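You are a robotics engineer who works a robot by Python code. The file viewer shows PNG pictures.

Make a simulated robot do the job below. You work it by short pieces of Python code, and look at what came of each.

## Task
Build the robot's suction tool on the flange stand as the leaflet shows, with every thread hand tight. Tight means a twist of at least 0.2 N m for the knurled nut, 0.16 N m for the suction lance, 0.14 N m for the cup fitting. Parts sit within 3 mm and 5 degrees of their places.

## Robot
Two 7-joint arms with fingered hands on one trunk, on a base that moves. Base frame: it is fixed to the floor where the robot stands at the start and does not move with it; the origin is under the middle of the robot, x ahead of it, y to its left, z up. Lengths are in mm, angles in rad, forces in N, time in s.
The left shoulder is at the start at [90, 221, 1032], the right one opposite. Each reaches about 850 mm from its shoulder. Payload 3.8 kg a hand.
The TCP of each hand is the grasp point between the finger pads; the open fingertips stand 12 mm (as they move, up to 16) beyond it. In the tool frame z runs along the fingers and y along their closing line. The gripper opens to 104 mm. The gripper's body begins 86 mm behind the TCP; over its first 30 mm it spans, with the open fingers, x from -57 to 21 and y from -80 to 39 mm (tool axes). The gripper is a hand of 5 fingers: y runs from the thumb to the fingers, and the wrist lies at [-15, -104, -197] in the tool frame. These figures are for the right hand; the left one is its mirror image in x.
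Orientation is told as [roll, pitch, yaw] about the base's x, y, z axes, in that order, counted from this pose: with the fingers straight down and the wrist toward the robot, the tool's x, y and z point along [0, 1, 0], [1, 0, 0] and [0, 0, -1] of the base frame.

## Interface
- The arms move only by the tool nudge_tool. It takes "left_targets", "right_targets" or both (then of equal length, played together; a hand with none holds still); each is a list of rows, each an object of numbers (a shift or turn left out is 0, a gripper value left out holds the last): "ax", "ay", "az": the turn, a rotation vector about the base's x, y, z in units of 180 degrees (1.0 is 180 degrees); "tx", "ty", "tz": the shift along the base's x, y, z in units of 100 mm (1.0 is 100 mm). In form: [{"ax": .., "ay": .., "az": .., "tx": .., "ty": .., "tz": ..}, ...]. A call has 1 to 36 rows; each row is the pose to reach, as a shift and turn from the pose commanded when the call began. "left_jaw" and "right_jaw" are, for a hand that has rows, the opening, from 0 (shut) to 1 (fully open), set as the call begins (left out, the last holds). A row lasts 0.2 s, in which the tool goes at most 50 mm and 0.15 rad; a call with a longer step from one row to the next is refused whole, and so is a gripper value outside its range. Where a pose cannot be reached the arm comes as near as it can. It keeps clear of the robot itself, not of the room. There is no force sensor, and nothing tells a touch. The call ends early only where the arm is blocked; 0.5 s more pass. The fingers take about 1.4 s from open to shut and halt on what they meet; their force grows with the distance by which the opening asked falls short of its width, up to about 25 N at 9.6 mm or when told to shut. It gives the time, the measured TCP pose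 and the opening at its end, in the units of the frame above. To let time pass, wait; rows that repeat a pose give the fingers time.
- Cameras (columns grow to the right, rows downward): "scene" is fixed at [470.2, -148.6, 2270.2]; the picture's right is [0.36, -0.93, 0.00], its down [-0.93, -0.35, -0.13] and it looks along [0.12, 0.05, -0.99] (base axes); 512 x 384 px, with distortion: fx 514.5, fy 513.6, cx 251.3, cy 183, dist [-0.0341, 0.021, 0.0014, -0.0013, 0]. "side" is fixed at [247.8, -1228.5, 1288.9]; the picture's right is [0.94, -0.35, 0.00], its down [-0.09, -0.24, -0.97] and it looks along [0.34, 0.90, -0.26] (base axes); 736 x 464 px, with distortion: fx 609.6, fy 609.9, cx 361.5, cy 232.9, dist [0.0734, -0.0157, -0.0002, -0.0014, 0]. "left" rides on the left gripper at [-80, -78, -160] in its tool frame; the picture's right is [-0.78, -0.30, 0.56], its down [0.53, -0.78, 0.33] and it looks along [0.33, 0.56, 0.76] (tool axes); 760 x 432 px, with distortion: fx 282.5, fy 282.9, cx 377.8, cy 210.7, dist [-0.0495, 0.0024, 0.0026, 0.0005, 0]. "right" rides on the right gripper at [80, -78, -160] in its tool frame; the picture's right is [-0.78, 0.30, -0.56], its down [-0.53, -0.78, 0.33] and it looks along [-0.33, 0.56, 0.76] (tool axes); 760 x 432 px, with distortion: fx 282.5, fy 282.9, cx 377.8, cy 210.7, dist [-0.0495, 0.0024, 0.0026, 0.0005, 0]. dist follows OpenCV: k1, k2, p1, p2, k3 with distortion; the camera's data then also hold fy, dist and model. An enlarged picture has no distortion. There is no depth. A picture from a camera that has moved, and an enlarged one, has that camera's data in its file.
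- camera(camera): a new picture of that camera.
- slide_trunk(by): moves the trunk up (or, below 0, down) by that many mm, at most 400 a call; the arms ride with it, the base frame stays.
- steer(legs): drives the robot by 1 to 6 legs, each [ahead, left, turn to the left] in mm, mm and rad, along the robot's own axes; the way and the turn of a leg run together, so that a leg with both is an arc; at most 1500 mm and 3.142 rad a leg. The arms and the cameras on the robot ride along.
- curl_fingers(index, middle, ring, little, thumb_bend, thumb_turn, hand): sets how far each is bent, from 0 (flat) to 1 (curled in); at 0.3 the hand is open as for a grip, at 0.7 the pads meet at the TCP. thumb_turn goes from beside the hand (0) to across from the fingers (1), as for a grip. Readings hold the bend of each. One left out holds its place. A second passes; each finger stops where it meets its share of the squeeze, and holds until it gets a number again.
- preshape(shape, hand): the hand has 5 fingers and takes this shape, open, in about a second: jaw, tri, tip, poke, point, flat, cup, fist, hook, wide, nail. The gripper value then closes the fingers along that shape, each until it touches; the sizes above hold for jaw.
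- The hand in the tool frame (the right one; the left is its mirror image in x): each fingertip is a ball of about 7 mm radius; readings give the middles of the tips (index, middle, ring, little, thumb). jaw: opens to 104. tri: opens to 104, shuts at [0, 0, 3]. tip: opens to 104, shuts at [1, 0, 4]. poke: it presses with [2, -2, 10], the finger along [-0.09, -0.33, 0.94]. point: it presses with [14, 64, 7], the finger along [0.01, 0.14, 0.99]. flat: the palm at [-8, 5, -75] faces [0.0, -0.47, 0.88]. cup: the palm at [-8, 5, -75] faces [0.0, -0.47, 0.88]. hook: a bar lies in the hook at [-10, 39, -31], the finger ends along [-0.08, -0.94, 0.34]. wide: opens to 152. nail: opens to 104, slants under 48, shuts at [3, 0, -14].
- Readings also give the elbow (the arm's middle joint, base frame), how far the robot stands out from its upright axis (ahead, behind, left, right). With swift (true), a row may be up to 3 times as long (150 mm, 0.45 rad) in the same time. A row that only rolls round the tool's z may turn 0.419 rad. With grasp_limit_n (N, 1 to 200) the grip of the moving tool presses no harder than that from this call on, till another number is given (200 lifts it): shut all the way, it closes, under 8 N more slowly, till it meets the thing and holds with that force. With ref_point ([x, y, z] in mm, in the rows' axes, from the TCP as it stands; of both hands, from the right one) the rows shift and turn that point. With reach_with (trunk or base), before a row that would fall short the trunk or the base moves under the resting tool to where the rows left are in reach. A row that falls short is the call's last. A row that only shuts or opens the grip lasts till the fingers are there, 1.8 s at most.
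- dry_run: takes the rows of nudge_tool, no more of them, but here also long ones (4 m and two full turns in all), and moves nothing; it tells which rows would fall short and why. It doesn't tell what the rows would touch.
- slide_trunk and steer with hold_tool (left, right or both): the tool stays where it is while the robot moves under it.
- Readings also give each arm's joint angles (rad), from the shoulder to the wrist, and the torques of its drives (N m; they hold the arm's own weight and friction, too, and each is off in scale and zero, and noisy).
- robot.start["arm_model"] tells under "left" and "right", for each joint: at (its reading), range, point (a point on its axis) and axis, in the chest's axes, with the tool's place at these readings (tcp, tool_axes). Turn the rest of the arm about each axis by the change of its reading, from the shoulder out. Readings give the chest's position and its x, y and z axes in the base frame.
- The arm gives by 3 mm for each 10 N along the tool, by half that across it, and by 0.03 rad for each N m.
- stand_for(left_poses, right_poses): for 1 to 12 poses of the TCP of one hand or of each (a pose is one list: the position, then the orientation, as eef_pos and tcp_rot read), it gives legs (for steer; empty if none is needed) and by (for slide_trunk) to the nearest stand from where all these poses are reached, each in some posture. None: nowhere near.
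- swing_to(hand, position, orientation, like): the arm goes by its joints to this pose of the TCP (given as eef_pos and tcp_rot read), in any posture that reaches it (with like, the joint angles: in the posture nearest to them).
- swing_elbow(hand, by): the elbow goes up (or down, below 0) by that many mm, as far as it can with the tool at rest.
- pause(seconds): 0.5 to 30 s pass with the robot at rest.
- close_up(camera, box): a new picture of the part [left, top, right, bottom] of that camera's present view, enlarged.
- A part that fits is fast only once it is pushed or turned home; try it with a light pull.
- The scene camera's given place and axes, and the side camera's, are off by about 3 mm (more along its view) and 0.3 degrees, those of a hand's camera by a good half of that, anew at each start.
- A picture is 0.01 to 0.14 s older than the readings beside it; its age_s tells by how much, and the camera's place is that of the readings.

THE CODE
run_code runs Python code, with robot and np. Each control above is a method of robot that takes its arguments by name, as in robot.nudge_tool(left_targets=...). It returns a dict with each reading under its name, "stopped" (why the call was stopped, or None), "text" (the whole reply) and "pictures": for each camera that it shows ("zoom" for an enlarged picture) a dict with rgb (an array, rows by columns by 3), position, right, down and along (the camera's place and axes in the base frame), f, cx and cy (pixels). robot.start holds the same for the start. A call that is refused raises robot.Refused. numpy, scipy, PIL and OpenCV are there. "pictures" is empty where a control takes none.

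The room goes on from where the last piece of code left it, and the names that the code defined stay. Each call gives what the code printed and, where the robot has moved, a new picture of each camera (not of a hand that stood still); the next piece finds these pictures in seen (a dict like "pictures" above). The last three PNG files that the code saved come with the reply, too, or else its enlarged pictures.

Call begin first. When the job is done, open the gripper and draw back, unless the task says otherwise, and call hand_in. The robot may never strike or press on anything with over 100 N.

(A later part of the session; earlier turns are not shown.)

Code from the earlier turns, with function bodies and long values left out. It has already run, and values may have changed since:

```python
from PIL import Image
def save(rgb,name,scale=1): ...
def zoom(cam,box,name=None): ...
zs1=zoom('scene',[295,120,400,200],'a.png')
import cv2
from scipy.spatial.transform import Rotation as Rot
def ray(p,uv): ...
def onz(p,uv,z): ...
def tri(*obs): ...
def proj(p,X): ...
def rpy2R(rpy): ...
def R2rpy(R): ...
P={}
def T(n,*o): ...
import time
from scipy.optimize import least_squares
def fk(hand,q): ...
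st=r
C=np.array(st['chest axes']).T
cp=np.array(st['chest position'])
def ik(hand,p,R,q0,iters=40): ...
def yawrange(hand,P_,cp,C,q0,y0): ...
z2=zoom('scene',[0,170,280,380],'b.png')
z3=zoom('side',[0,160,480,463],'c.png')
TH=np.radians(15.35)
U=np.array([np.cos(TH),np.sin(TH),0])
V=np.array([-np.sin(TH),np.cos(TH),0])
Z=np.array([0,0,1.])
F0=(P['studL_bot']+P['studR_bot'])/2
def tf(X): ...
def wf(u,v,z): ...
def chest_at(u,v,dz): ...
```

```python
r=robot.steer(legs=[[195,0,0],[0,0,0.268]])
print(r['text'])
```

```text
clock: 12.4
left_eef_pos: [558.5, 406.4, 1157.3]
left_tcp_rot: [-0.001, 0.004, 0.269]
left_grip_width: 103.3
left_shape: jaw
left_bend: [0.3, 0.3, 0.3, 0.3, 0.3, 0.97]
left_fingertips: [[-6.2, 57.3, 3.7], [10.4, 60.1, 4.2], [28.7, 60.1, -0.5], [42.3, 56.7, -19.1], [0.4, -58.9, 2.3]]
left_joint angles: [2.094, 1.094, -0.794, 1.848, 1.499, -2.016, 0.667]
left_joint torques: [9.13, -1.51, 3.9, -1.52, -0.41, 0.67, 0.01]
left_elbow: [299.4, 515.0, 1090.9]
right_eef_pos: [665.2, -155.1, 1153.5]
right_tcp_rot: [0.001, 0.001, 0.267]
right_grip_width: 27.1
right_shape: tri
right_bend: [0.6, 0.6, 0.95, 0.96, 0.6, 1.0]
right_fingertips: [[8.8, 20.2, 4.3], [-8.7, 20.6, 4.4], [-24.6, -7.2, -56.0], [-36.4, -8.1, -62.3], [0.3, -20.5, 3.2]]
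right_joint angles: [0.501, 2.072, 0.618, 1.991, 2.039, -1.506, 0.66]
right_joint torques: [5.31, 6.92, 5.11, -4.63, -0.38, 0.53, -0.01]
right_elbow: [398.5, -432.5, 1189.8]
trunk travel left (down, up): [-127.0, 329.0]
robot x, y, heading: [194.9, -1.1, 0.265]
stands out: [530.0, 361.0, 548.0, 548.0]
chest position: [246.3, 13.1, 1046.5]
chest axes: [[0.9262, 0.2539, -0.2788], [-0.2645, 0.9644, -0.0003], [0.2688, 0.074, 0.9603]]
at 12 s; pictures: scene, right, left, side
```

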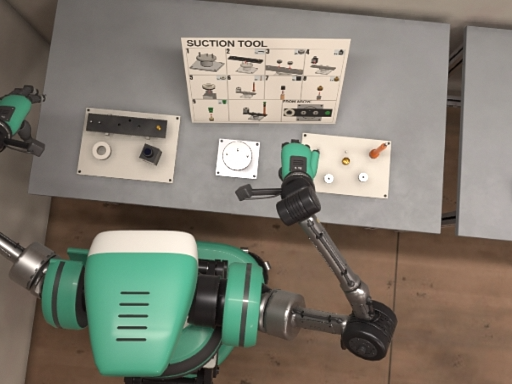

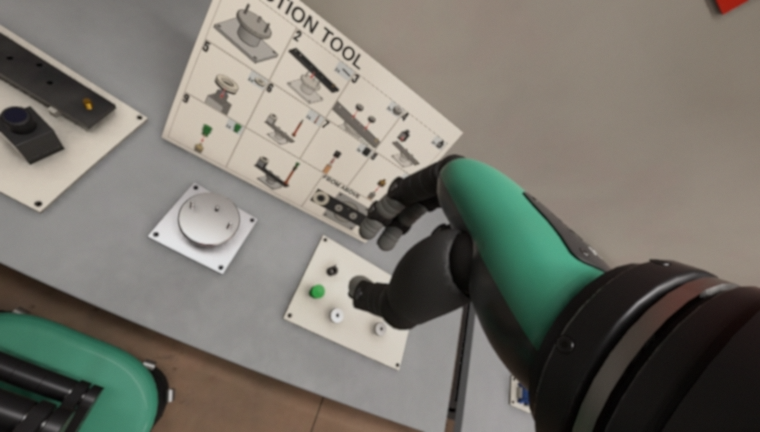

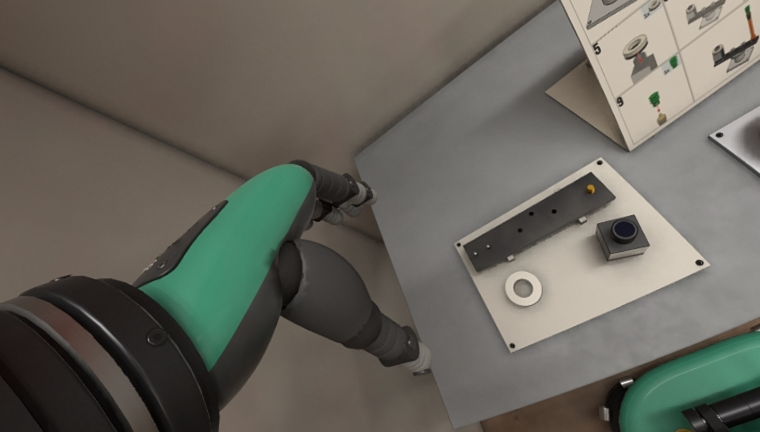

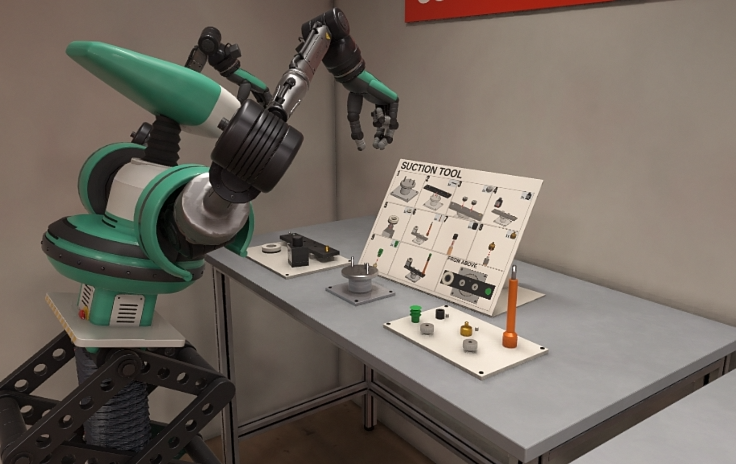

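```python
S={'r':r}
CMD={}
def meas(h):
    r=S['r'];return np.array(r[h+'_eef_pos'],float),rpy2R(r[h+'_tcp_rot'])
def resync(h): CMD[h]=meas(h)
resync('left');resync('right')
def Ryaw(y,roll=0,pitch=0): return rpy2R([roll,pitch,TH+y])
def row(dp,rv): return {'tx':dp[0]/100,'ty':dp[1]/100,'tz':dp[2]/100,'ax':rv[0]/np.pi,'ay':rv[1]/np.pi,'az':rv[2]/np.pi}
def mkrows(h,wps,step=30,astep=0.12):
    p0,Rr0=CMD[h];pa,Ra=p0,Rr0;rows=[]
    for pb,Rb in wps:
        rv=Rot.from_matrix(Rb@Ra.T).as_rotvec()
        n=max(1,int(np.ceil(max(np.linalg.norm(pb-pa)/step,np.linalg.norm(rv)/astep))))
        for i in range(1,n+1):
            p=pa+(pb-pa)*i/n;R=Rot.from_rotvec(rv*i/n).as_matrix()@Ra
            rows.append(row(p-p0,Rot.from_matrix(R@Rr0.T).as_rotvec()))
        pa,Ra=pb,Rb
    return [{k:float(v) for k,v in r_.items()} for r_ in rows]
class Stop(Exception): pass
def state(h):
    p,R=meas(h);e=Rot.from_matrix(R@CMD[h][1].T).as_rotvec();d=p-CMD[h][0]
    return f"{h} uvz {tf(p)} yaw {R2rpy(R)[2]-TH:.3f} err uvz {np.array([d@U,d@V,d[2]])} rot(mrad) {np.round(1000*np.array([e@U,e@V,e[2]]))} w {S['r'][h+'_grip_width']}"
def path(h,wps,step=30,astep=0.12,jaw=None,lim=None,hold=0,quiet=False):
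    rows=mkrows(h,wps,step,astep);rows+= [rows[-1]]*hold
    if len(rows)>36: raise Stop('too many rows %d'%len(rows))
    kw={h+'_targets':rows}
    if jaw is not None: kw[h+'_jaw']=float(jaw)
    if lim is not None: kw['grasp_limit_n']=lim
    r=robot.nudge_tool(**kw);S['r']=r
    CMD[h]=(np.array(wps[-1][0],float),wps[-1][1])
    if r['stopped']:
        print('STOPPED',r['stopped']);print(state(h));resync(h);raise Stop(r['stopped'])
    if not quiet: print(state(h))
    return r
def go(h,u,v,z,yaw=None,roll=0,pitch=0,**k):
    R=CMD[h][1] if yaw is None else Ryaw(yaw,roll,pitch)
    return path(h,[(wf(u,v,z),R)],**k)
def rel(h,du=0,dv=0,dz=0,dyaw=0,**k):
    p,R=CMD[h]
    return path(h,[(p+du*U+dv*V+dz*Z,Rot.from_euler('z',dyaw).as_matrix()@R)],**k)
def jaw(h,mm,lim=None,quiet=False):
    kw={h+'_targets':[{}],h+'_jaw':float(min(1,mm/104))}
    if lim is not None: kw['grasp_limit_n']=lim
    r=robot.nudge_tool(**kw);S['r']=r
    if not quiet: print(state(h),r[h+'_fingertips'])
    return r
SIZE={'scene':(512,384),'side':(736,464),'left':(760,432),'right':(760,432)}
def cam(c): return robot.camera(camera=c)['pictures'][c]
def zat(c,uv,k=6):
    W,H=SIZE[c];w=W/k;h=H/k
    x0=int(np.clip(uv[0]-w/2,0,W-w-1));y0=int(np.clip(uv[1]-h/2,0,H-h-1))
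    z=zoom(c,[x0,y0,x0+round(w),y0+round(h)]);z['cam']=c
    if c in('left','right'): z['pose']=meas(c)
    return z
SCR={'sNL':(-46.3,52,808),'sNR':(-46.3,-51.6,808),'sFR':(47,-51.6,808),'sFL':(47,52,808),
'lNL':(-81,450,807),'lNR':(-81,187.7,807),'lFR':(102,187.5,807),'lFL':(102,450,807),
'rFL':(86.7,-187.3,809),}
for n,uv in [('rNL',(30,324)),('rNR',(436,363)),('rFR',(452,112))]: SCR[n]=tuple(tf(onz(zs1,uv,809)))
print(SCR)
def blob(z,X,rad=3.5):
    uv=proj(z,X);dist=np.linalg.norm(X-z['position']);rp=rad*z['f']/dist
    g=z['rgb'].astype(float).mean(2);H,W=g.shape
    m=int(rp*3.2+4);x0,y0=int(uv[0])-m,int(uv[1])-m
    sub=g[max(y0,0):y0+2*m,max(x0,0):x0+2*m];x0=max(x0,0);y0=max(y0,0)
    if sub.size<100: return None
    sub=cv2.GaussianBlur(sub,(0,0),1.0)
    bg=np.percentile(sub,60);lo=sub.min()
    if bg-lo<35: return None
    n,lab,stt,cen=cv2.connectedComponentsWithStats((sub<lo+0.45*(bg-lo)).astype(np.uint8))
    best=None
    for i in range(1,n):
        x,y,w,h,a=stt[i]
        if x==0 or y==0 or x+w==sub.shape[1] or y+h==sub.shape[0]: continue
        if not 0.3<a/(np.pi*rp*rp)<2.2: continue
        pts=np.argwhere(lab==i)[:,::-1].astype(np.int32);hull=cv2.convexHull(pts);M=cv2.moments(hull)
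        if M['m00']==0 or a/M['m00']<0.8: continue
        c=np.array([M['m10']/M['m00']+x0,M['m01']/M['m00']+y0])
        if best is None or np.linalg.norm(c-uv)<np.linalg.norm(best-uv): best=c
    return best
OBS=[]
def gather(c,maxd=520):
    p=cam(c);W,H=SIZE[c];got=[]
    for n,t in SCR.items():
        X=wf(*t);v=X-p['position']
        if v@p['along']<0.5*np.linalg.norm(v): continue
        if c in('left','right') and np.linalg.norm(v)>maxd: continue
        uv=proj(p,X)
        if not(15<uv[0]<W-15 and 15<uv[1]<H-15): continue
        z=zat(c,uv,6 if c in('scene','side') else 5)
        b=blob(z,X)
        if b is None: continue
        zz={k:v for k,v in z.items() if k!='rgb'}
        OBS.append((c,n,zz,b));got.append((n,np.round((b-proj(z,X))*np.linalg.norm(v)/z['f'],1)))
    print(c,got)
t0=time.time()
gather('scene');gather('side');gather('left');gather('right')
print(time.time()-t0)
go('left',-20,380,1020,0);gather('left')
```

```text
{'sNL': (-46.3, 52, 808), 'sNR': (-46.3, -51.6, 808), 'sFR': (47, -51.6, 808), 'sFL': (47, 52, 808), 'lNL': (-81, 450, 807), 'lNR': (-81, 187.7, 807), 'lFR': (102, 187.5, 807), 'lFL': (102, 450, 807), 'rFL': (86.7, -187.3, 809), 'rNL': (np.float64(-65.35106391362685), np.float64(-187.75405544903296), np.float64(809.0)), 'rNR': (np.float64(-65.43951874918992), np.float64(-431.40766482585946), np.float64(809.0)), 'rFR': (np.float64(88.16663782248554), np.float64(-431.45855599903587), np.float64(809.0))}
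scene [('sNL', array([ 0.6, -1. ])), ('sNR', array([ 0.7, -1. ])), ('sFR', array([ 0.8, -1.7])), ('sFL', array([ 0.7, -1.6])), ('lNL', array([ 0.1, -1.4])), ('lNR', array([ 0.6, -1.1])), ('lFR', array([ 0.6, -1.7])), ('lFL', array([ 0.4, -1.9])), ('rFL', array([ 0.6, -1.5])), ('rNR', array([-0.1, -0. ])), ('rFR', array([ 0.4, -0. ]))]
side [('sNL', array([-1.5,  0.1])), ('sNR', array([-1.5, -0.3])), ('sFR', array([-1.2, -0.5])), ('lNR', array([-1.5, -0.3])), ('lFR', array([-1.3, -0.8])), ('rFL', array([-1.3, -0.1])), ('rNL', array([-2.7,  0.3])), ('rNR', array([-3.1, -0.9])), ('rFR', array([-3.4, -1.1]))]
left []
right [('sNR', array([-6.5, -7.1]))]
26.821473836898804
left uvz [ -21.46  377.86 1020.4 ] yaw 0.001 err uvz [-1.46 -2.14  0.4 ] rot(mrad) [-1.  4.  1.] w 103.3
left [('lFR', array([-6.1,  5.4]))]
at 14 s; pictures: scene, left, side, 067_zoom.png, 068_zoom.png, 069_zoom.png
```

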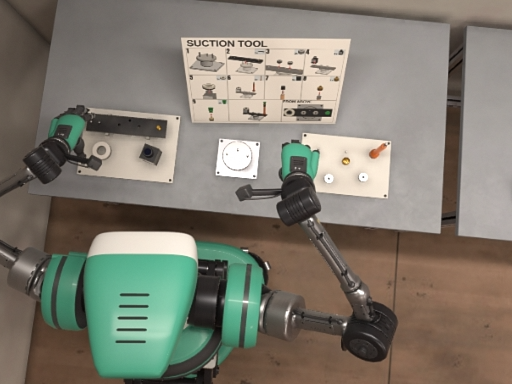

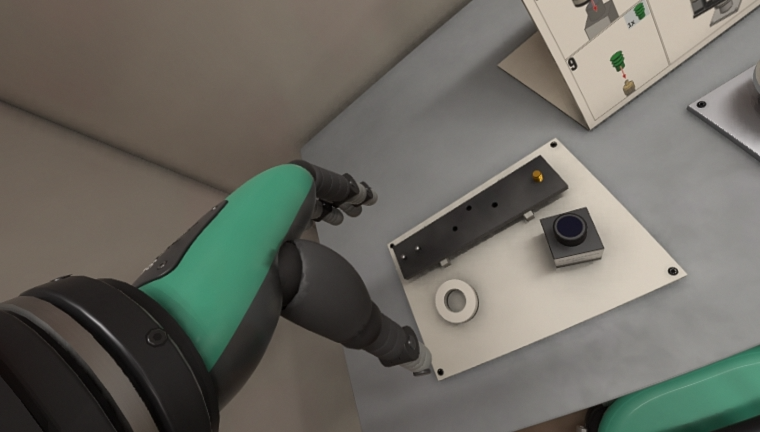

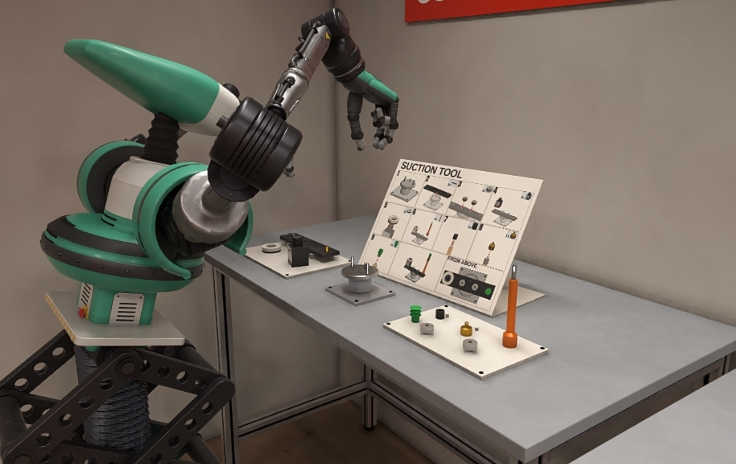

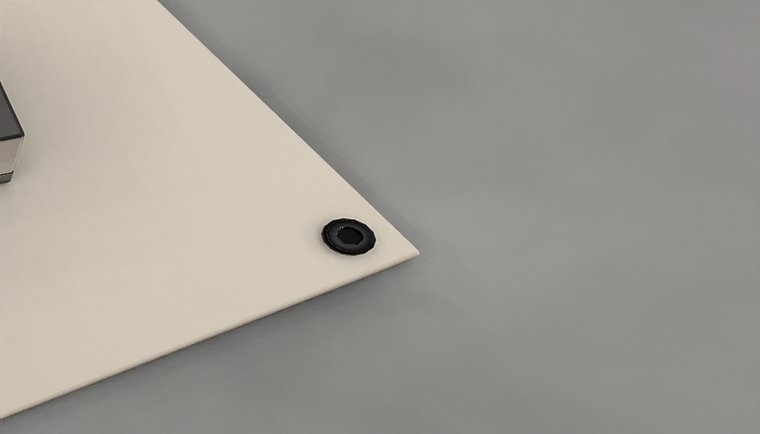

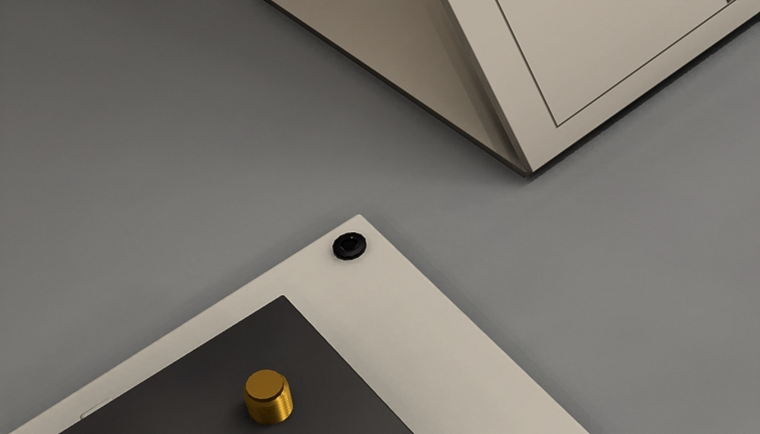

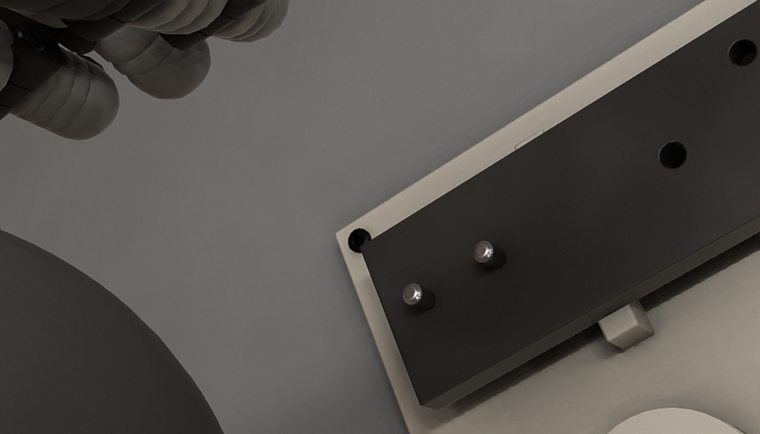

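```python
def blob(z,X,rad=3.5,win=16):
    uv=proj(z,X);dist=(X-z['position'])@z['along'];rp=rad*z['f']/dist
    g=z['rgb'].astype(float).mean(2);H,W=g.shape
    m=int(rp*win/rad+4);x0,y0=int(uv[0])-m,int(uv[1])-m
    sub=g[max(y0,0):max(y0+2*m,0),max(x0,0):max(x0+2*m,0)];x0=max(x0,0);y0=max(y0,0)
    if sub.size<100: return None
    sub=cv2.GaussianBlur(sub,(0,0),1.0)
    bg=np.percentile(sub,70);lo=sub.min()
    if bg-lo<35: return None
    n,lab,stt,cen=cv2.connectedComponentsWithStats((sub<lo+0.42*(bg-lo)).astype(np.uint8))
    best=None
    for i in range(1,n):
        x,y,w,h,a=stt[i]
        if x==0 or y==0 or x+w==sub.shape[1] or y+h==sub.shape[0]: continue
        if not 0.4<a/(np.pi*rp*rp)<2.4: continue
        pts=np.argwhere(lab==i)[:,::-1].astype(np.int32);hull=cv2.convexHull(pts);M=cv2.moments(hull)
        if M['m00']==0 or a/M['m00']<0.8: continue
        c=np.array([M['m10']/M['m00']+x0,M['m01']/M['m00']+y0])
        if best is None or np.linalg.norm(c-uv)<np.linalg.norm(best-uv): best=c
    return best
OBS=[o for o in OBS if o[0] in('scene','side')]
def blank(): Image.new('RGB',(8,8)).save('x.png')
gather('left');gather('right')
for a in [(-10,330,960,0.0),(0,300,960,0.6),(0,250,960,-0.5),(-20,120,980,-0.3),(0,30,950,0.0),(0,60,960,-0.8)]:
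    if a[1]==120:
        go('right',-60,-260,1100,0)
    go('left',*a);gather('left')
blank()
```

```text
left [('sFL', array([-7.4,  7.2])), ('lNL', array([-6.7,  8.5])), ('lNR', array([-4.5,  8.3])), ('lFR', array([-6.1,  5.4]))]
right [('sNR', array([-5.4, -5.2]))]
left uvz [-10.05 327.23 960.5 ] yaw -0.001 err uvz [-0.05 -2.77  0.5 ] rot(mrad) [-1.  2. -1.] w 103.3
left [('sFL', array([-9.6,  6.4])), ('lNL', array([-9.2,  8.9])), ('lNR', array([-6.7,  7.8])), ('lFR', array([-7.8,  4.8]))]
left uvz [  0.65 297.85 958.8 ] yaw 0.605 err uvz [ 0.65 -2.15 -1.2 ] rot(mrad) [-1. -6.  5.] w 103.3
left [('lNR', array([-11.4,   4.6])), ('lFR', array([-10.5,   3.3])), ('lFL', array([-9. ,  3.4]))]
left uvz [  0.56 247.27 959.1 ] yaw -0.501 err uvz [ 0.56 -2.73 -0.9 ] rot(mrad) [ 4. -6. -1.] w 103.3
left [('sNL', array([-0.6,  8.6])), ('sNR', array([0.1, 7.9])), ('sFL', array([-2.8,  7.4])), ('lNR', array([-0.4, 10.9])), ('lFR', array([-4. ,  7.6]))]
right uvz [ -61.09 -260.63 1101.2 ] yaw -0.001 err uvz [-1.09 -0.63  1.2 ] rot(mrad) [ 1.  1. -1.] w 27.1
left uvz [-19.77 116.18 980.6 ] yaw -0.300 err uvz [ 0.23 -3.82  0.6 ] rot(mrad) [ 1. -3.  0.] w 103.3
left [('sNL', array([-3.3,  9. ])), ('sNR', array([-2.7,  8.8])), ('sFR', array([-3.9,  7.2])), ('sFL', array([-4.2,  7.4])), ('lNR', array([-4.5, 11.8])), ('lFR', array([-5.7,  7.9])), ('rFL', array([-4.7,  8.9])), ('rNL', array([-1.1, 12.2]))]
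left uvz [ -3.44  28.32 949.4 ] yaw 0.000 err uvz [-3.44 -1.68 -0.6 ] rot(mrad) [4. 1. 0.] w 103.3
left [('sNL', array([-5.7,  8.6])), ('sNR', array([-4.5,  8.4])), ('sFR', array([-5.2,  6. ])), ('sFL', array([-5.8,  6.3])), ('lNR', array([-8.2, 11.4])), ('rFL', array([-5.2,  6.3])), ('rNL', array([-1.7, 12.4]))]
left uvz [ -0.21  58.23 958.7 ] yaw -0.799 err uvz [-0.21 -1.77 -1.3 ] rot(mrad) [ -2. -10.   1.] w 103.3
left [('sNL', array([ 1.8, 10.9])), ('sNR', array([2.3, 8. ])), ('sFR', array([-0.5,  6.9])), ('sFL', array([-0.9,  9.2])), ('lFR', array([-3.5, 13.3])), ('rFL', array([-0.3,  6.6])), ('rNL', array([5.2, 7.2]))]
at 26 s; pictures: scene, right, left, side, x.png
```

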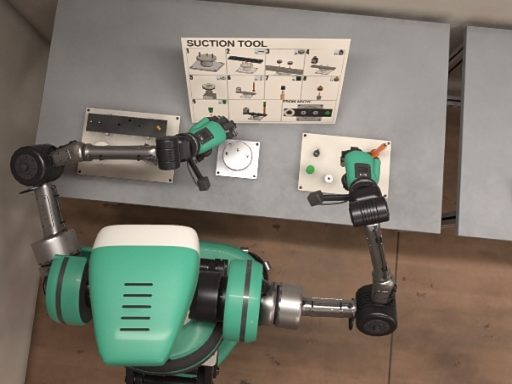

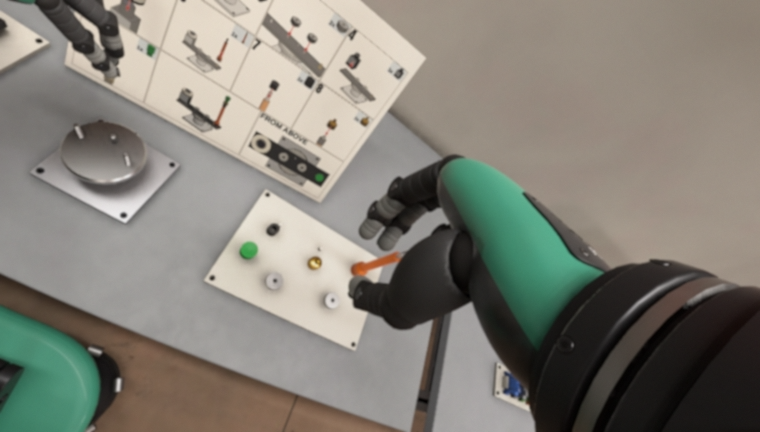

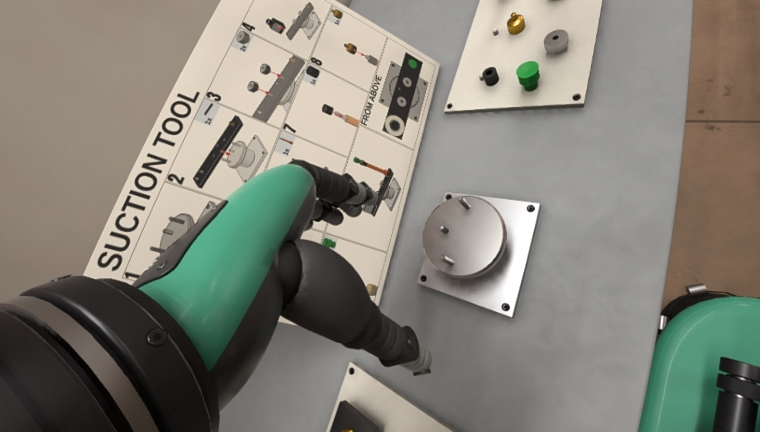

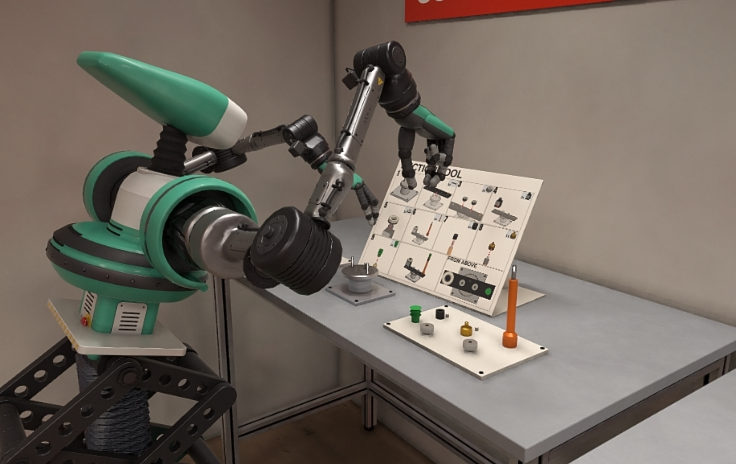

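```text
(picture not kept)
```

```python
print(S['r']['right_elbow'],S['r']['left_elbow'],S['r']['chest position'])
go('left',-20,330,1000,0)
gather('right')
for a in [(-40,-280,1020,0.3),(-20,-200,980,0.0),(-10,-130,960,0.7),(0,-60,950,0.0),(0,-40,950,-0.4),(0,-20,940,0.6),(0,-40,950,1.2)]:
    go('right',*a);gather('right');print(tf(S['r']['right_elbow']))
blank()
```

```text
[438.6, -467.1, 1056.5] [470.2, 399.3, 1083.4] [254.8, 16.0, 1028.0]
left uvz [ -19.48  327.64 1000.2 ] yaw -0.002 err uvz [ 0.52 -2.36  0.2 ] rot(mrad) [ 2. -2. -2.] w 103.3
right [('sNL', array([ -9.2, -10.1])), ('sNR', array([-6.1, -8.1])), ('sFR', array([-5. , -8.7])), ('rFL', array([-3.7, -7.3])), ('rNL', array([-5.4, -6. ]))]
right uvz [ -41.17 -279.47 1018.7 ] yaw 0.303 err uvz [-1.17  0.53 -1.3 ] rot(mrad) [-2. -5.  3.] w 27.1
right [('sNL', array([-12.2, -13.4])), ('sNR', array([ -8.7, -10.3])), ('sFR', array([ -6.8, -10.2])), ('rFL', array([-5.2, -8.4])), ('rNL', array([-8. , -7.9])), ('rNR', array([-6.6, -8. ]))]
[-334.23 -353.54  953.9 ]
right uvz [ -20.96 -201.34  979.9 ] yaw -0.001 err uvz [-0.96 -1.34 -0.1 ] rot(mrad) [ 0.  4. -1.] w 27.1
right [('sNL', array([-13.5, -13. ])), ('sNR', array([-8.7, -9.8])), ('sFR', array([ -7.2, -10. ])), ('rFL', array([-5.9, -8.5])), ('rNL', array([-7.9, -7.6])), ('rNR', array([-8.2, -9.2]))]
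[-339.52 -355.82  970.8 ]
right uvz [ -11.27 -132.03  961.  ] yaw 0.701 err uvz [-1.27 -2.03  1.  ] rot(mrad) [-2. -1.  1.] w 27.1
right [('sNL', array([ -5.5, -13.6])), ('sNR', array([ -4.5, -12. ])), ('sFR', array([ -3.5, -11.5])), ('rNL', array([ -6. , -12.8]))]
[-313.66 -351.51  972.  ]
right uvz [ -3.03 -60.46 950.3 ] yaw -0.001 err uvz [-3.03 -0.46  0.3 ] rot(mrad) [ 1. -2. -1.] w 27.1
right [('sNL', array([-11.1,  -7. ])), ('sNR', array([-8.2, -6.1])), ('sFR', array([-7.1, -6.8])), ('sFL', array([-9.1, -7.8])), ('lFR', array([-14.4, -12.6])), ('rNL', array([-8.9, -5.5]))]
[-230.37 -319.72  960.  ]
right uvz [ -1.34 -39.56 948.8 ] yaw -0.397 err uvz [-1.34  0.44 -1.2 ] rot(mrad) [ 1. -2.  3.] w 27.1
right [('sNL', array([-9.5, -2. ])), ('sNR', array([-6.6, -2.4])), ('sFR', array([-6.2, -3.8])), ('sFL', array([-8.6, -4. ])), ('rNL', array([-6.5, -1.7]))]
[-192.6 -296.6 1006.6]
right uvz [ -1.54 -21.04 939.2 ] yaw 0.602 err uvz [-1.54 -1.04 -0.8 ] rot(mrad) [-3.  1.  2.] w 27.1
right [('sNL', array([-3.5, -9.1])), ('sNR', array([ -2.6, -10.1])), ('sFR', array([ -4.2, -10.5])), ('sFL', array([-3.4, -9.1])), ('lNR', array([ -6.5, -10.7])), ('lFR', array([ -4.9, -10.6])), ('rFL', array([ -3.3, -13.2]))]
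[-255.82 -334.62  999.  ]
right uvz [ -1.86 -39.21 949.3 ] yaw 1.201 err uvz [-1.86  0.79 -0.7 ] rot(mrad) [ 5. -3.  1.] w 27.1
right [('sNL', array([ -0.9, -11. ])), ('sNR', array([ -0. , -12.4])), ('sFR', array([ -0.7, -12.3])), ('lNR', array([ -1.9, -12.3])), ('lFR', array([ -1.8, -11.8]))]
[-249.57 -331.88  990.7 ]
at 39 s; pictures: scene, right, left, side, x.png
```

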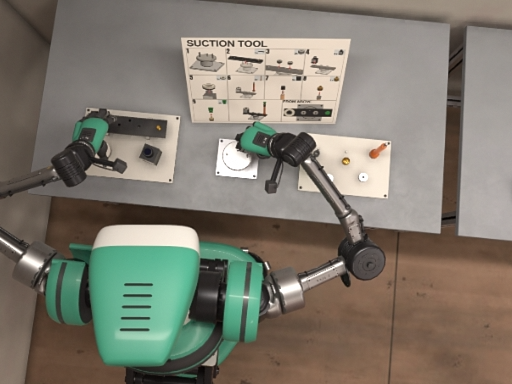

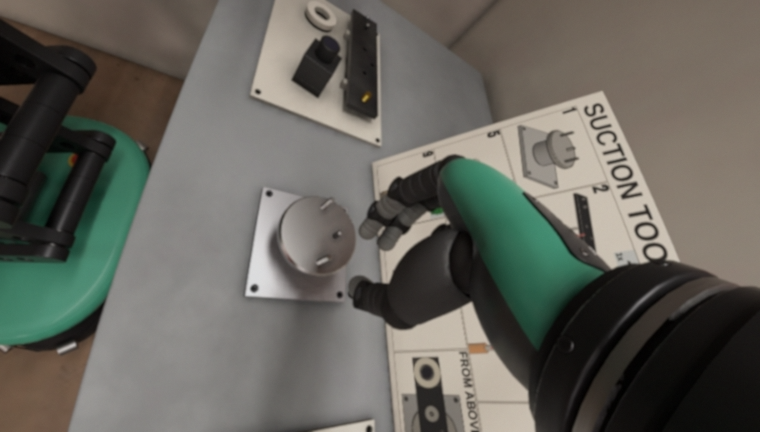

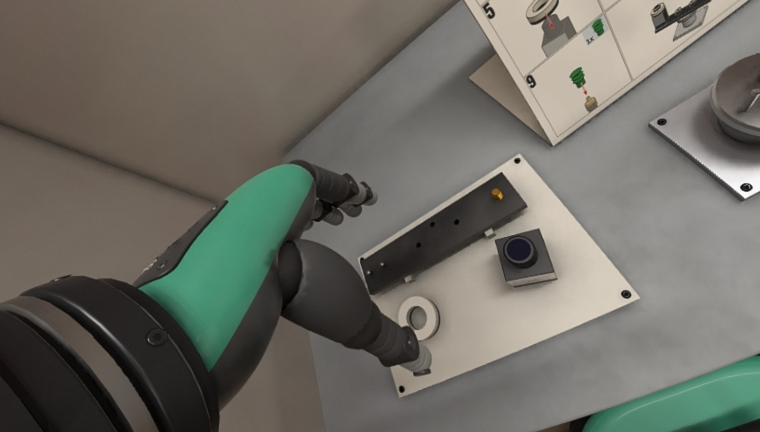

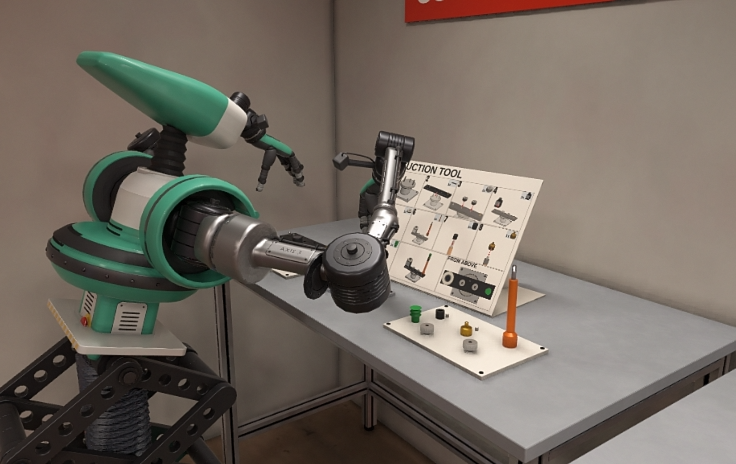

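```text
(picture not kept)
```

```python
CAL={c:np.zeros(6) for c in SIZE}
def corr(p,c=None,cal=None):
    c=c or p['cam'];x=(cal or CAL)[c]
    A=np.array([p['right'],p['down'],p['along']],float).T
    uu,_,vv=np.linalg.svd(A);A=uu@vv
    q=dict(p);q['position']=np.array(p['position'])+A@x[:3]
    A2=A@Rot.from_rotvec(x[3:]/1000).as_matrix()
    q['right'],q['down'],q['along']=A2.T;q['cam']=c
    return q
names=list(SCR);cams=list(SIZE)
def unpack(x): return {c:x[6*i:6*i+6] for i,c in enumerate(cams)},{n:x[24+3*i:27+3*i] for i,n in enumerate(names)}
def res(x,pri=True):
    cal,pts=unpack(x);out=[]
    for c,n,z,b in OBS:
        q=corr(z,c,cal);X=pts[n]
        out+=list((proj(q,X)-b)*np.linalg.norm(X-q['position'])/z['f']*((X-q['position'])@q['along']/np.linalg.norm(X-q['position']))/0.4)
    if pri:
        for c in cams: out+=list(cal[c]/np.array([5,5,6,8,8,8]))
    return np.array(out)
x0=np.r_[np.zeros(24),np.concatenate([wf(*SCR[n]) for n in names])]
sol=least_squares(res,x0,loss='soft_l1')
cal,pts=unpack(sol.x)
for c in cams: print(c,cal[c])
for n in names: print(n,tf(pts[n]),tf(pts[n])-SCR[n])
e=res(sol.x,False).reshape(-1,2)*0.4
for c in cams:
    ee=e[[o[0]==c for o in OBS]];print(c,len(ee),np.sqrt((ee**2).mean(0)),np.abs(ee).max())
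for o,ee in zip(OBS,e):
    if o[0] in('left','right'): print(o[0],o[1],tf(o[2]['pose'][0]).round(),ee)
```

```text
scene [-4.23 -0.34 -0.7  -2.04 -2.2  -0.28]
side [-1.89  3.58 -1.95  2.31 -1.06  5.09]
left [ 2.18  0.96  4.3   4.31 -0.35  1.49]
right [ 1.5   2.29  0.4  -8.69 -7.2   2.2 ]
sNL [-48.48  59.1  806.58] [-2.18  7.1  -1.42]
sNR [-48.47 -45.03 806.04] [-2.17  6.57 -1.96]
sFR [ 45.62 -45.08 805.94] [-1.38  6.52 -2.06]
sFL [ 45.52  58.91 806.45] [-1.48  6.91 -1.55]
lNL [-82.32 458.   805.88] [-1.32  8.   -1.12]
lNR [-83.14 194.72 806.26] [-2.14  7.02 -0.74]
lFR [100.33 194.61 806.44] [-1.67  7.11 -0.56]
lFL [ 99.61 457.22 807.77] [-2.39  7.22  0.77]
rFL [  85.59 -181.35  805.73] [-1.11  5.95 -3.27]
rNL [ -68.72 -181.07  805.68] [-3.37  6.68 -3.32]
rNR [ -68.09 -425.01  805.09] [-2.65  6.4  -3.91]
rFR [  85.66 -425.27  805.29] [-2.51  6.18 -3.71]
scene 11 [0.2  0.28] 0.7432550830283557
side 9 [0.16 0.16] 0.4056468631365231
left 38 [0.57 0.4 ] 1.242149435033601
right 45 [0.85 1.1 ] 2.449503104764778
left sFL [ -21.  378. 1020.] [-0.33  0.2 ]
left lNL [ -21.  378. 1020.] [-0.76  0.14]
left lNR [ -21.  378. 1020.] [-0.25  0.55]
left lFR [ -21.  378. 1020.] [-0.54  0.54]
right sNR [ -68. -123. 1153.] [-0.14 -2.36]
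left sFL [-10. 327. 960.] [1.24 0.47]
left lNL [-10. 327. 960.] [0.72 0.29]
left lNR [-10. 327. 960.] [1.15 0.9 ]
left lFR [-10. 327. 960.] [1.02 0.84]
left lNR [  1. 298. 959.] [ 0.97 -0.47]
left lFR [  1. 298. 959.] [ 0.69 -1.  ]
left lFL [  1. 298. 959.] [ 0.11 -0.51]
left sNL [  1. 247. 959.] [ 0.23 -0.11]
left sNR [  1. 247. 959.] [ 0.3  -0.13]
left sFL [  1. 247. 959.] [ 0.07 -0.21]
left lNR [  1. 247. 959.] [ 0.01 -0.18]
left lFR [  1. 247. 959.] [ 0.13 -0.1 ]
left sNL [-20. 116. 981.] [0.15 0.14]
left sNR [-20. 116. 981.] [ 0.43 -0.27]
left sFR [-20. 116. 981.] [ 0.09 -0.16]
left sFL [-20. 116. 981.] [ 0.02 -0.1 ]
left lNR [-20. 116. 981.] [0.23 0.14]
left lFR [-20. 116. 981.] [0.09 0.26]
left rFL [-20. 116. 981.] [ 0.23 -0.73]
left rNL [-20. 116. 981.] [ 0.94 -0.54]
left sNL [ -3.  28. 949.] [-0.19 -0.18]
left sNR [ -3.  28. 949.] [-0.25 -0.4 ]
left sFR [ -3.  28. 949.] [-0.25 -0.04]
left sFL [ -3.  28. 949.] [-0.09 -0.06]
left lNR [ -3.  28. 949.] [ 0.29 -0.4 ]
left rFL [ -3.  28. 949.] [-0.71  0.32]
left rNL [ -3.  28. 949.] [-1.21 -0.25]
left sNL [ -0.  58. 959.] [-0.56  0.01]
left sNR [ -0.  58. 959.] [-0.58  0.06]
left sFR [ -0.  58. 959.] [-0.41  0.49]
left sFL [ -0.  58. 959.] [-0.51  0.  ]
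left lFR [ -0.  58. 959.] [-0.09 -0.02]
left rFL [ -0.  58. 959.] [-0.54  0.35]
left rNL [ -0.  58. 959.] [-0.65  0.42]
right sNL [ -61. -261. 1100.] [-1.08  0.37]
right sNR [ -61. -261. 1100.] [-1.17  0.11]
right sFR [ -61. -261. 1100.] [-1.46  0.01]
right rFL [ -61. -261. 1100.] [-1.23 -0.39]
right rNL [ -61. -261. 1100.] [-1.62 -0.08]
right sNL [ -41. -279. 1019.] [0.81 0.53]
right sNR [ -41. -279. 1019.] [0.73 0.37]
right sFR [ -41. -279. 1019.] [0.38 0.04]
right rFL [ -41. -279. 1019.] [ 0.41 -0.17]
right rNL [ -41. -279. 1019.] [0.26 0.  ]
right rNR [ -41. -279. 1019.] [-0.37 -1.97]
right sNL [ -21. -201.  980.] [-0.12  2.45]
right sNR [ -21. -201.  980.] [-0.24  2.23]
right sFR [ -21. -201.  980.] [-0.37  2.05]
right rFL [ -21. -201.  980.] [0.21 1.7 ]
right rNL [ -21. -201.  980.] [-0.39  2.15]
right rNR [ -21. -201.  980.] [0.45 1.35]
right sNL [ -11. -132.  961.] [0.33 1.56]
right sNR [ -11. -132.  961.] [0.18 1.3 ]
right sFR [ -11. -132.  961.] [0.05 1.17]
right rNL [ -11. -132.  961.] [-0.18  0.5 ]
right sNL [ -3. -60. 950.] [1.14 0.12]
right sNR [ -3. -60. 950.] [ 0.83 -0.05]
right sFR [ -3. -60. 950.] [0.97 0.08]
right sFL [ -3. -60. 950.] [1.11 0.33]
right lFR [ -3. -60. 950.] [1.59 1.17]
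right rNL [ -3. -60. 950.] [ 0.51 -0.01]
right sNL [ -1. -40. 949.] [-0.05 -0.48]
right sNR [ -1. -40. 949.] [-0.17 -0.47]
right sFR [ -1. -40. 949.] [-0.04 -0.36]
right sFL [ -1. -40. 949.] [ 0.08 -0.15]
right rNL [ -1. -40. 949.] [ 0.02 -0.31]
right sNL [ -2. -21. 939.] [-1.63 -1.45]
right sNR [ -2. -21. 939.] [-2.17 -0.85]
right sFR [ -2. -21. 939.] [0.06 0.08]
right sFL [ -2. -21. 939.] [-0.87 -1.14]
right lNR [ -2. -21. 939.] [-0.36 -1.53]
right lFR [ -2. -21. 939.] [ 0.09 -1.68]
right rFL [ -2. -21. 939.] [-1.65  0.57]
right sNL [ -2. -39. 949.] [ 0.12 -0.82]
right sNR [ -2. -39. 949.] [-0.43 -0.49]
right sFR [ -2. -39. 949.] [-0.04 -0.25]
right lNR [ -2. -39. 949.] [ 0.84 -0.34]
right lFR [ -2. -39. 949.] [ 1.49 -1.07]
at 39 s; pictures: none, as the robot has not moved
```

```python
CAL=cal;PTS=pts
views={}
for o in OBS:
    if o[0] in('left','right'): views.setdefault((o[0],tuple(tf(o[2]['pose'][0]).round(1))),[]).append(o)
for (h,k),os_ in views.items():
    p,R=os_[0][2]['pose'];z=os_[0][2]
    A=np.array([z['right'],z['down'],z['along']]).T
    mp=R.T@(z['position']-p)
    def rs(x):
        out=[]
        dR=Rot.from_rotvec(x[3:]/1000).as_matrix()
        for c,n,z,b in os_:
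            q=corr(z,c);q['position']=p+x[:3]+dR@(q['position']-p)
            for kk in('right','down','along'): q[kk]=dR@q[kk]
            X=PTS[n];out+=list((proj(q,X)-b)*((X-q['position'])@q['along'])/z['f']/0.2)
        return np.r_[out,x/np.array([1.5,1.5,1.5,4,4,4])]
    s=least_squares(rs,np.zeros(6))
    x=s.x
    print(h,np.array(k),len(os_),'mount',mp,'dpos',np.array([x[:3]@U,x[:3]@V,x[2]]),'drot',np.array([x[3:]@U,x[3:]@V,x[5]]),'rms',np.sqrt((s.fun[:-6]**2).mean()).round(2)*0.2)
for i in range(4):
    r=robot.nudge_tool(right_targets=[{}]);S['r']=r;print(state('right'),r['right_joint torques'])
for i in range(4):
    rel('right',dz=0.5);print(S['r']['right_joint angles'],S['r']['chest position'])
```

```text
left [ -21.5  377.9 1020.4] 4 mount [ -80.64  -77.8  -158.31] dpos [0.42 0.89 0.27] drot [-1.04  2.32 -0.71] rms 0.126
right [ -67.6 -122.8 1153.4] 1 mount [  80.01  -79.09 -160.14] dpos [0.97 0.71 0.19] drot [ 1.86 -2.42 -0.44] rms 0.016
left [-10.1 327.2 960.5] 4 mount [ -79.59  -77.2  -160.17] dpos [-0.3  -0.02 -0.72] drot [-1.92  2.83 -1.25] rms 0.122
left [  0.7 297.9 958.8] 3 mount [ -78.22  -77.86 -160.1 ] dpos [ 0.43 -0.63  0.49] drot [-0.3  -1.25  1.59] rms 0.038000000000000006
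left [  0.6 247.3 959.1] 5 mount [ -78.55  -78.6  -160.31] dpos [ 0.08 -0.11 -0.02] drot [-0.33  0.23 -0.58] rms 0.057999999999999996
left [-19.8 116.2 980.6] 8 mount [ -79.17  -79.22 -159.5 ] dpos [-0.25  0.34  0.32] drot [-2.29  0.15  0.06] rms 0.07600000000000001
left [ -3.4  28.3 949.4] 7 mount [ -79.1   -76.82 -161.44] dpos [ 0.28  0.09 -0.63] drot [ 0.66 -0.62  0.98] rms 0.07800000000000001
left [ -0.2  58.2 958.7] 7 mount [ -79.21  -78.38 -161.91] dpos [ 0.55  0.27 -0.32] drot [-0.41  0.26  0.21] rms 0.096
right [ -60.9 -261.2 1099.6] 5 mount [  78.95  -75.96 -162.15] dpos [-1.05  1.81 -0.78] drot [-2.35 -2.76  0.47] rms 0.118
right [ -41.2 -279.5 1018.7] 6 mount [  81.32  -77.67 -161.86] dpos [-0.05 -0.56 -1.93] drot [ 2.89 -5.26  1.98] rms 0.18000000000000002
right [ -21.  -201.3  979.9] 6 mount [  81.35  -75.95 -160.2 ] dpos [-2.06 -0.53 -0.54] drot [-2.39 -3.27  1.74] rms 0.16000000000000003
right [ -11.3 -132.   961. ] 4 mount [  82.27  -75.44 -159.89] dpos [-0.35 -0.76 -1.45] drot [-0.38 -2.61 -0.76] rms 0.09000000000000001
right [ -3.  -60.5 950.3] 6 mount [  81.35  -76.69 -159.97] dpos [ 0.18 -0.41 -0.36] drot [-2.98 -1.25 -0.91] rms 0.09200000000000001
right [ -1.3 -39.6 948.8] 5 mount [  80.49  -78.3  -161.12] dpos [ 0.37  0.37 -0.24] drot [-2.32 -0.02 -0.51] rms 0.06
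right [ -1.5 -21.  939.2] 7 mount [  79.25  -75.82 -160.21] dpos [-1.8   0.98  0.23] drot [ 2.55 -5.93 -5.65] rms 0.41
right [ -1.9 -39.2 949.3] 5 mount [  79.72  -77.06 -160.45] dpos [-1.5  -0.03  0.42] drot [ 2.88 -7.86 -3.66] rms 0.144
right uvz [ -1.86 -39.21 949.4 ] yaw 1.200 err uvz [-1.86  0.79 -0.6 ] rot(mrad) [ 6. -2.  0.] w 27.1 [11.68, 2.16, 7.28, -0.57, 0.25, 0.66, 0.04]
right uvz [ -1.83 -39.11 949.5 ] yaw 1.200 err uvz [-1.83  0.89 -0.5 ] rot(mrad) [ 6. -2.  0.] w 27.1 [11.54, 2.33, 7.52, -0.52, 0.3, 0.63, -0.01]
right uvz [ -1.81 -39.01 949.5 ] yaw 1.200 err uvz [-1.81  0.99 -0.5 ] rot(mrad) [ 6. -2.  0.] w 27.1 [11.41, 2.52, 7.42, -0.55, 0.32, 0.61, -0.01]
right uvz [ -1.81 -39.01 949.5 ] yaw 1.200 err uvz [-1.81  0.99 -0.5 ] rot(mrad) [ 6. -2.  0.] w 27.1 [11.29, 2.52, 7.41, -0.77, 0.31, 0.64, -0.02]
right uvz [ -1.81 -39.01 949.5 ] yaw 1.200 err uvz [-1.81  0.99 -1.  ] rot(mrad) [ 6. -2.  0.] w 27.1
[1.538, 1.166, -0.777, 2.007, 1.888, -1.449, -0.347] [255.2, 16.0, 1029.0]
right uvz [ -1.47 -41.18 951.3 ] yaw 1.199 err uvz [-1.47 -1.18  0.3 ] rot(mrad) [-3. -5. -1.] w 27.1
[1.543, 1.162, -0.777, 2.002, 1.885, -1.457, -0.349] [255.2, 16.0, 1029.1]
right uvz [ -1.47 -41.18 951.2 ] yaw 1.199 err uvz [-1.47 -1.18 -0.3 ] rot(mrad) [-5. -5. -1.] w 27.1
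[1.543, 1.162, -0.777, 2.002, 1.885, -1.459, -0.349] [255.2, 16.0, 1029.0]
right uvz [ -0.69 -39.84 951.7 ] yaw 1.199 err uvz [-0.69  0.16 -0.3 ] rot(mrad) [-4. -3. -1.] w 27.1
[1.545, 1.162, -0.775, 2.002, 1.885, -1.461, -0.347] [255.2, 16.0, 1029.0]
at 42 s; pictures: scene, side
```

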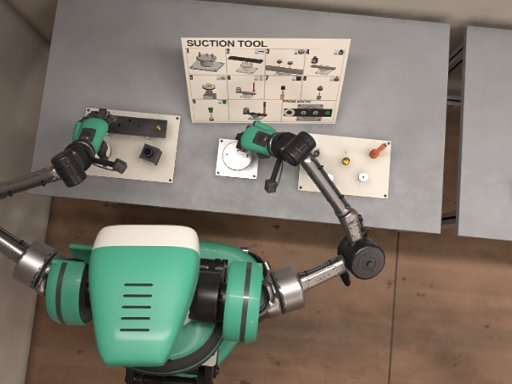

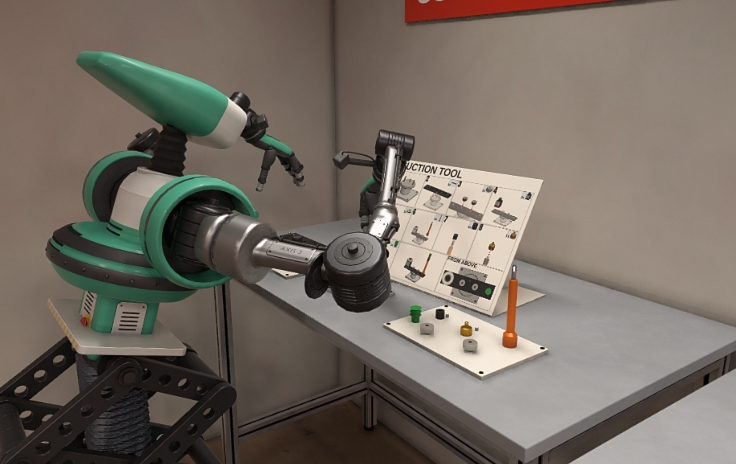

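```python
cl={'left':[(-20,380,1020,0),(-10,330,960,0.0),(0,300,960,0.6),(0,250,960,-0.5),(-20,120,980,-0.3),(0,30,950,0.0),(0,60,960,-0.8)],
'right':[(-60,-260,1100,0),(-40,-280,1020,0.3),(-20,-200,980,0.0),(-10,-130,960,0.7),(0,-60,950,0.0),(0,-40,950,-0.4),(0,-20,940,0.6),(0,-40,950,1.2)]}
MOUNT={'left':(np.array([-80,-78,-160.]),None),'right':(np.array([80,-78,-160.]),None)}
for h in MOUNT:
    As=[o[2]['pose'][1].T@np.array([o[2]['right'],o[2]['down'],o[2]['along']]).T for o in OBS if o[0]==h]
    uu,_,vv=np.linalg.svd(np.mean(As,0));MOUNT[h]=(MOUNT[h][0],uu@vv)
OB2=[]
for c,n,z,b in OBS:
    if c in cl:
        t=tf(z['pose'][0]);a=min(cl[c],key=lambda a:np.linalg.norm(t-a[:3]))
        if np.linalg.norm(t-a[:3])>6: continue
        if a[1]==-20 and n in('sNL','sNR','rFL'): continue
        z=dict(z);z['cmd']=(wf(*a[:3]),Ryaw(a[3]))
    OB2.append((c,n,z,b))
def from_pose(z,c,p,R):
    q=dict(z);q['position']=p+R@MOUNT[c][0];q['right'],q['down'],q['along']=(R@MOUNT[c][1]).T;return q
def fit(mode):
    def res(x,pri=True):
        cal,pts=unpack(x);out=[];off={'left':x[-6:-3],'right':x[-3:]}
        for c,n,z,b in OB2:
            if c in cl:
                if mode=='cmd': z=from_pose(z,c,z['cmd'][0]+off[c],z['cmd'][1])
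                if mode=='meas': z=from_pose(z,c,*z['pose'])
            q=corr(z,c,cal);X=pts[n]
            out+=list((proj(q,X)-b)*((X-q['position'])@q['along'])/z['f']/0.4)
        if pri:
            for c in cams: out+=list(cal[c]/np.array([4,4,5,6,6,6]))
            out+=list((x[-6:]-np.r_[-0.3*U-2.5*V-0.3*Z,-1.4*U-0.4*V-0.2*Z])/0.35)
        return np.array(out)
    s=least_squares(res,np.r_[sol.x,np.zeros(6)],loss='soft_l1')
    cal,pts=unpack(s.x);e=res(s.x,False).reshape(-1,2)*0.4
    print(mode,s.x[-6:])
    for c in cams:
        ee=e[[o[0]==c for o in OB2]];print(' ',c,cal[c],len(ee),np.sqrt((ee**2).mean(0)),np.abs(ee).max())
    print([tf(pts[n]).round(1).tolist() for n in names])
    return s
fits={m:fit(m) for m in('pic','meas','cmd')}
```

```text
pic [ 0.37 -2.49 -0.3  -1.24 -0.76 -0.2 ]
  scene [-4.14 -0.21 -1.39 -2.04 -2.28 -0.08] 11 [0.22 0.28] 0.714458216325185
  side [-1.67  2.81 -2.13  1.98 -1.26  5.61] 9 [0.17 0.18] 0.4610972522030437
  left [ 2.01  0.97  3.96  4.43 -0.29  1.64] 38 [0.54 0.4 ] 1.1726869372221416
  right [ 2.    2.1  -0.04 -8.99 -7.92  1.57] 41 [0.71 1.06] 2.3526630576119367
[[-48.7, 59.2, 807.0], [-48.6, -44.9, 806.4], [45.5, -45.1, 806.3], [45.4, 58.9, 806.8], [-82.4, 458.2, 805.9], [-83.3, 194.8, 806.6], [100.2, 194.6, 806.8], [99.7, 457.5, 807.7], [85.3, -181.4, 806.0], [-68.9, -181.2, 806.1], [-68.3, -425.1, 805.6], [85.4, -425.4, 805.6]]
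meas [ 0.37 -2.49 -0.3  -1.24 -0.76 -0.2 ]
  scene [ 3.14 -0.86 -4.28 -1.6  -6.28 -2.65] 11 [0.2  0.17] 0.5437301338956235
  side [ 2.58  1.2  -1.33  2.97 -3.47  4.07] 9 [0.1  0.09] 0.22068366675579087
  left [-2.   -2.23  2.43 -0.69  4.6   0.85] 38 [0.75 0.66] 2.198786722684887
  right [ 2.18  2.34 -1.93 -1.04 -0.36  1.78] 41 [0.42 0.53] 1.8240625048079755
[[-47.6, 57.7, 810.1], [-47.3, -46.2, 809.6], [46.5, -46.0, 809.6], [46.0, 57.7, 809.9], [-83.2, 458.3, 808.8], [-83.0, 193.4, 810.2], [100.6, 193.8, 810.2], [101.4, 459.6, 804.4], [86.7, -181.8, 809.4], [-67.3, -182.3, 809.4], [-66.4, -425.8, 808.8], [87.2, -425.7, 809.1]]
cmd [ 0.65 -2.97 -0.3  -1.55 -0.1  -0.2 ]
  scene [ 1.49 -0.56 -2.96 -2.29 -5.86 -3.34] 11 [0.15 0.4 ] 1.1051260086813193
  side [ 1.86  3.05 -1.84  4.17 -4.19  4.88] 9 [0.16 0.16] 0.35830550206015904
  left [-3.04 -0.6   2.19 -2.28  6.57  1.07] 38 [1.04 1.65] 4.382573708093729
  right [-0.64  6.16 -3.05  6.27  4.83  2.83] 41 [56.54 34.52] 279.1513271366988
[[-49.3, 58.3, 810.2], [-49.0, -45.3, 809.4], [44.8, -45.1, 809.6], [44.9, 58.6, 809.1], [-84.2, 458.1, 809.9], [-84.6, 194.0, 810.2], [98.6, 194.5, 810.4], [99.8, 461.1, 801.3], [85.5, -180.6, 808.7], [-68.7, -181.3, 808.8], [-67.5, -424.9, 807.8], [86.1, -424.6, 808.1]]
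at 42 s; pictures: none, as the robot has not moved
```

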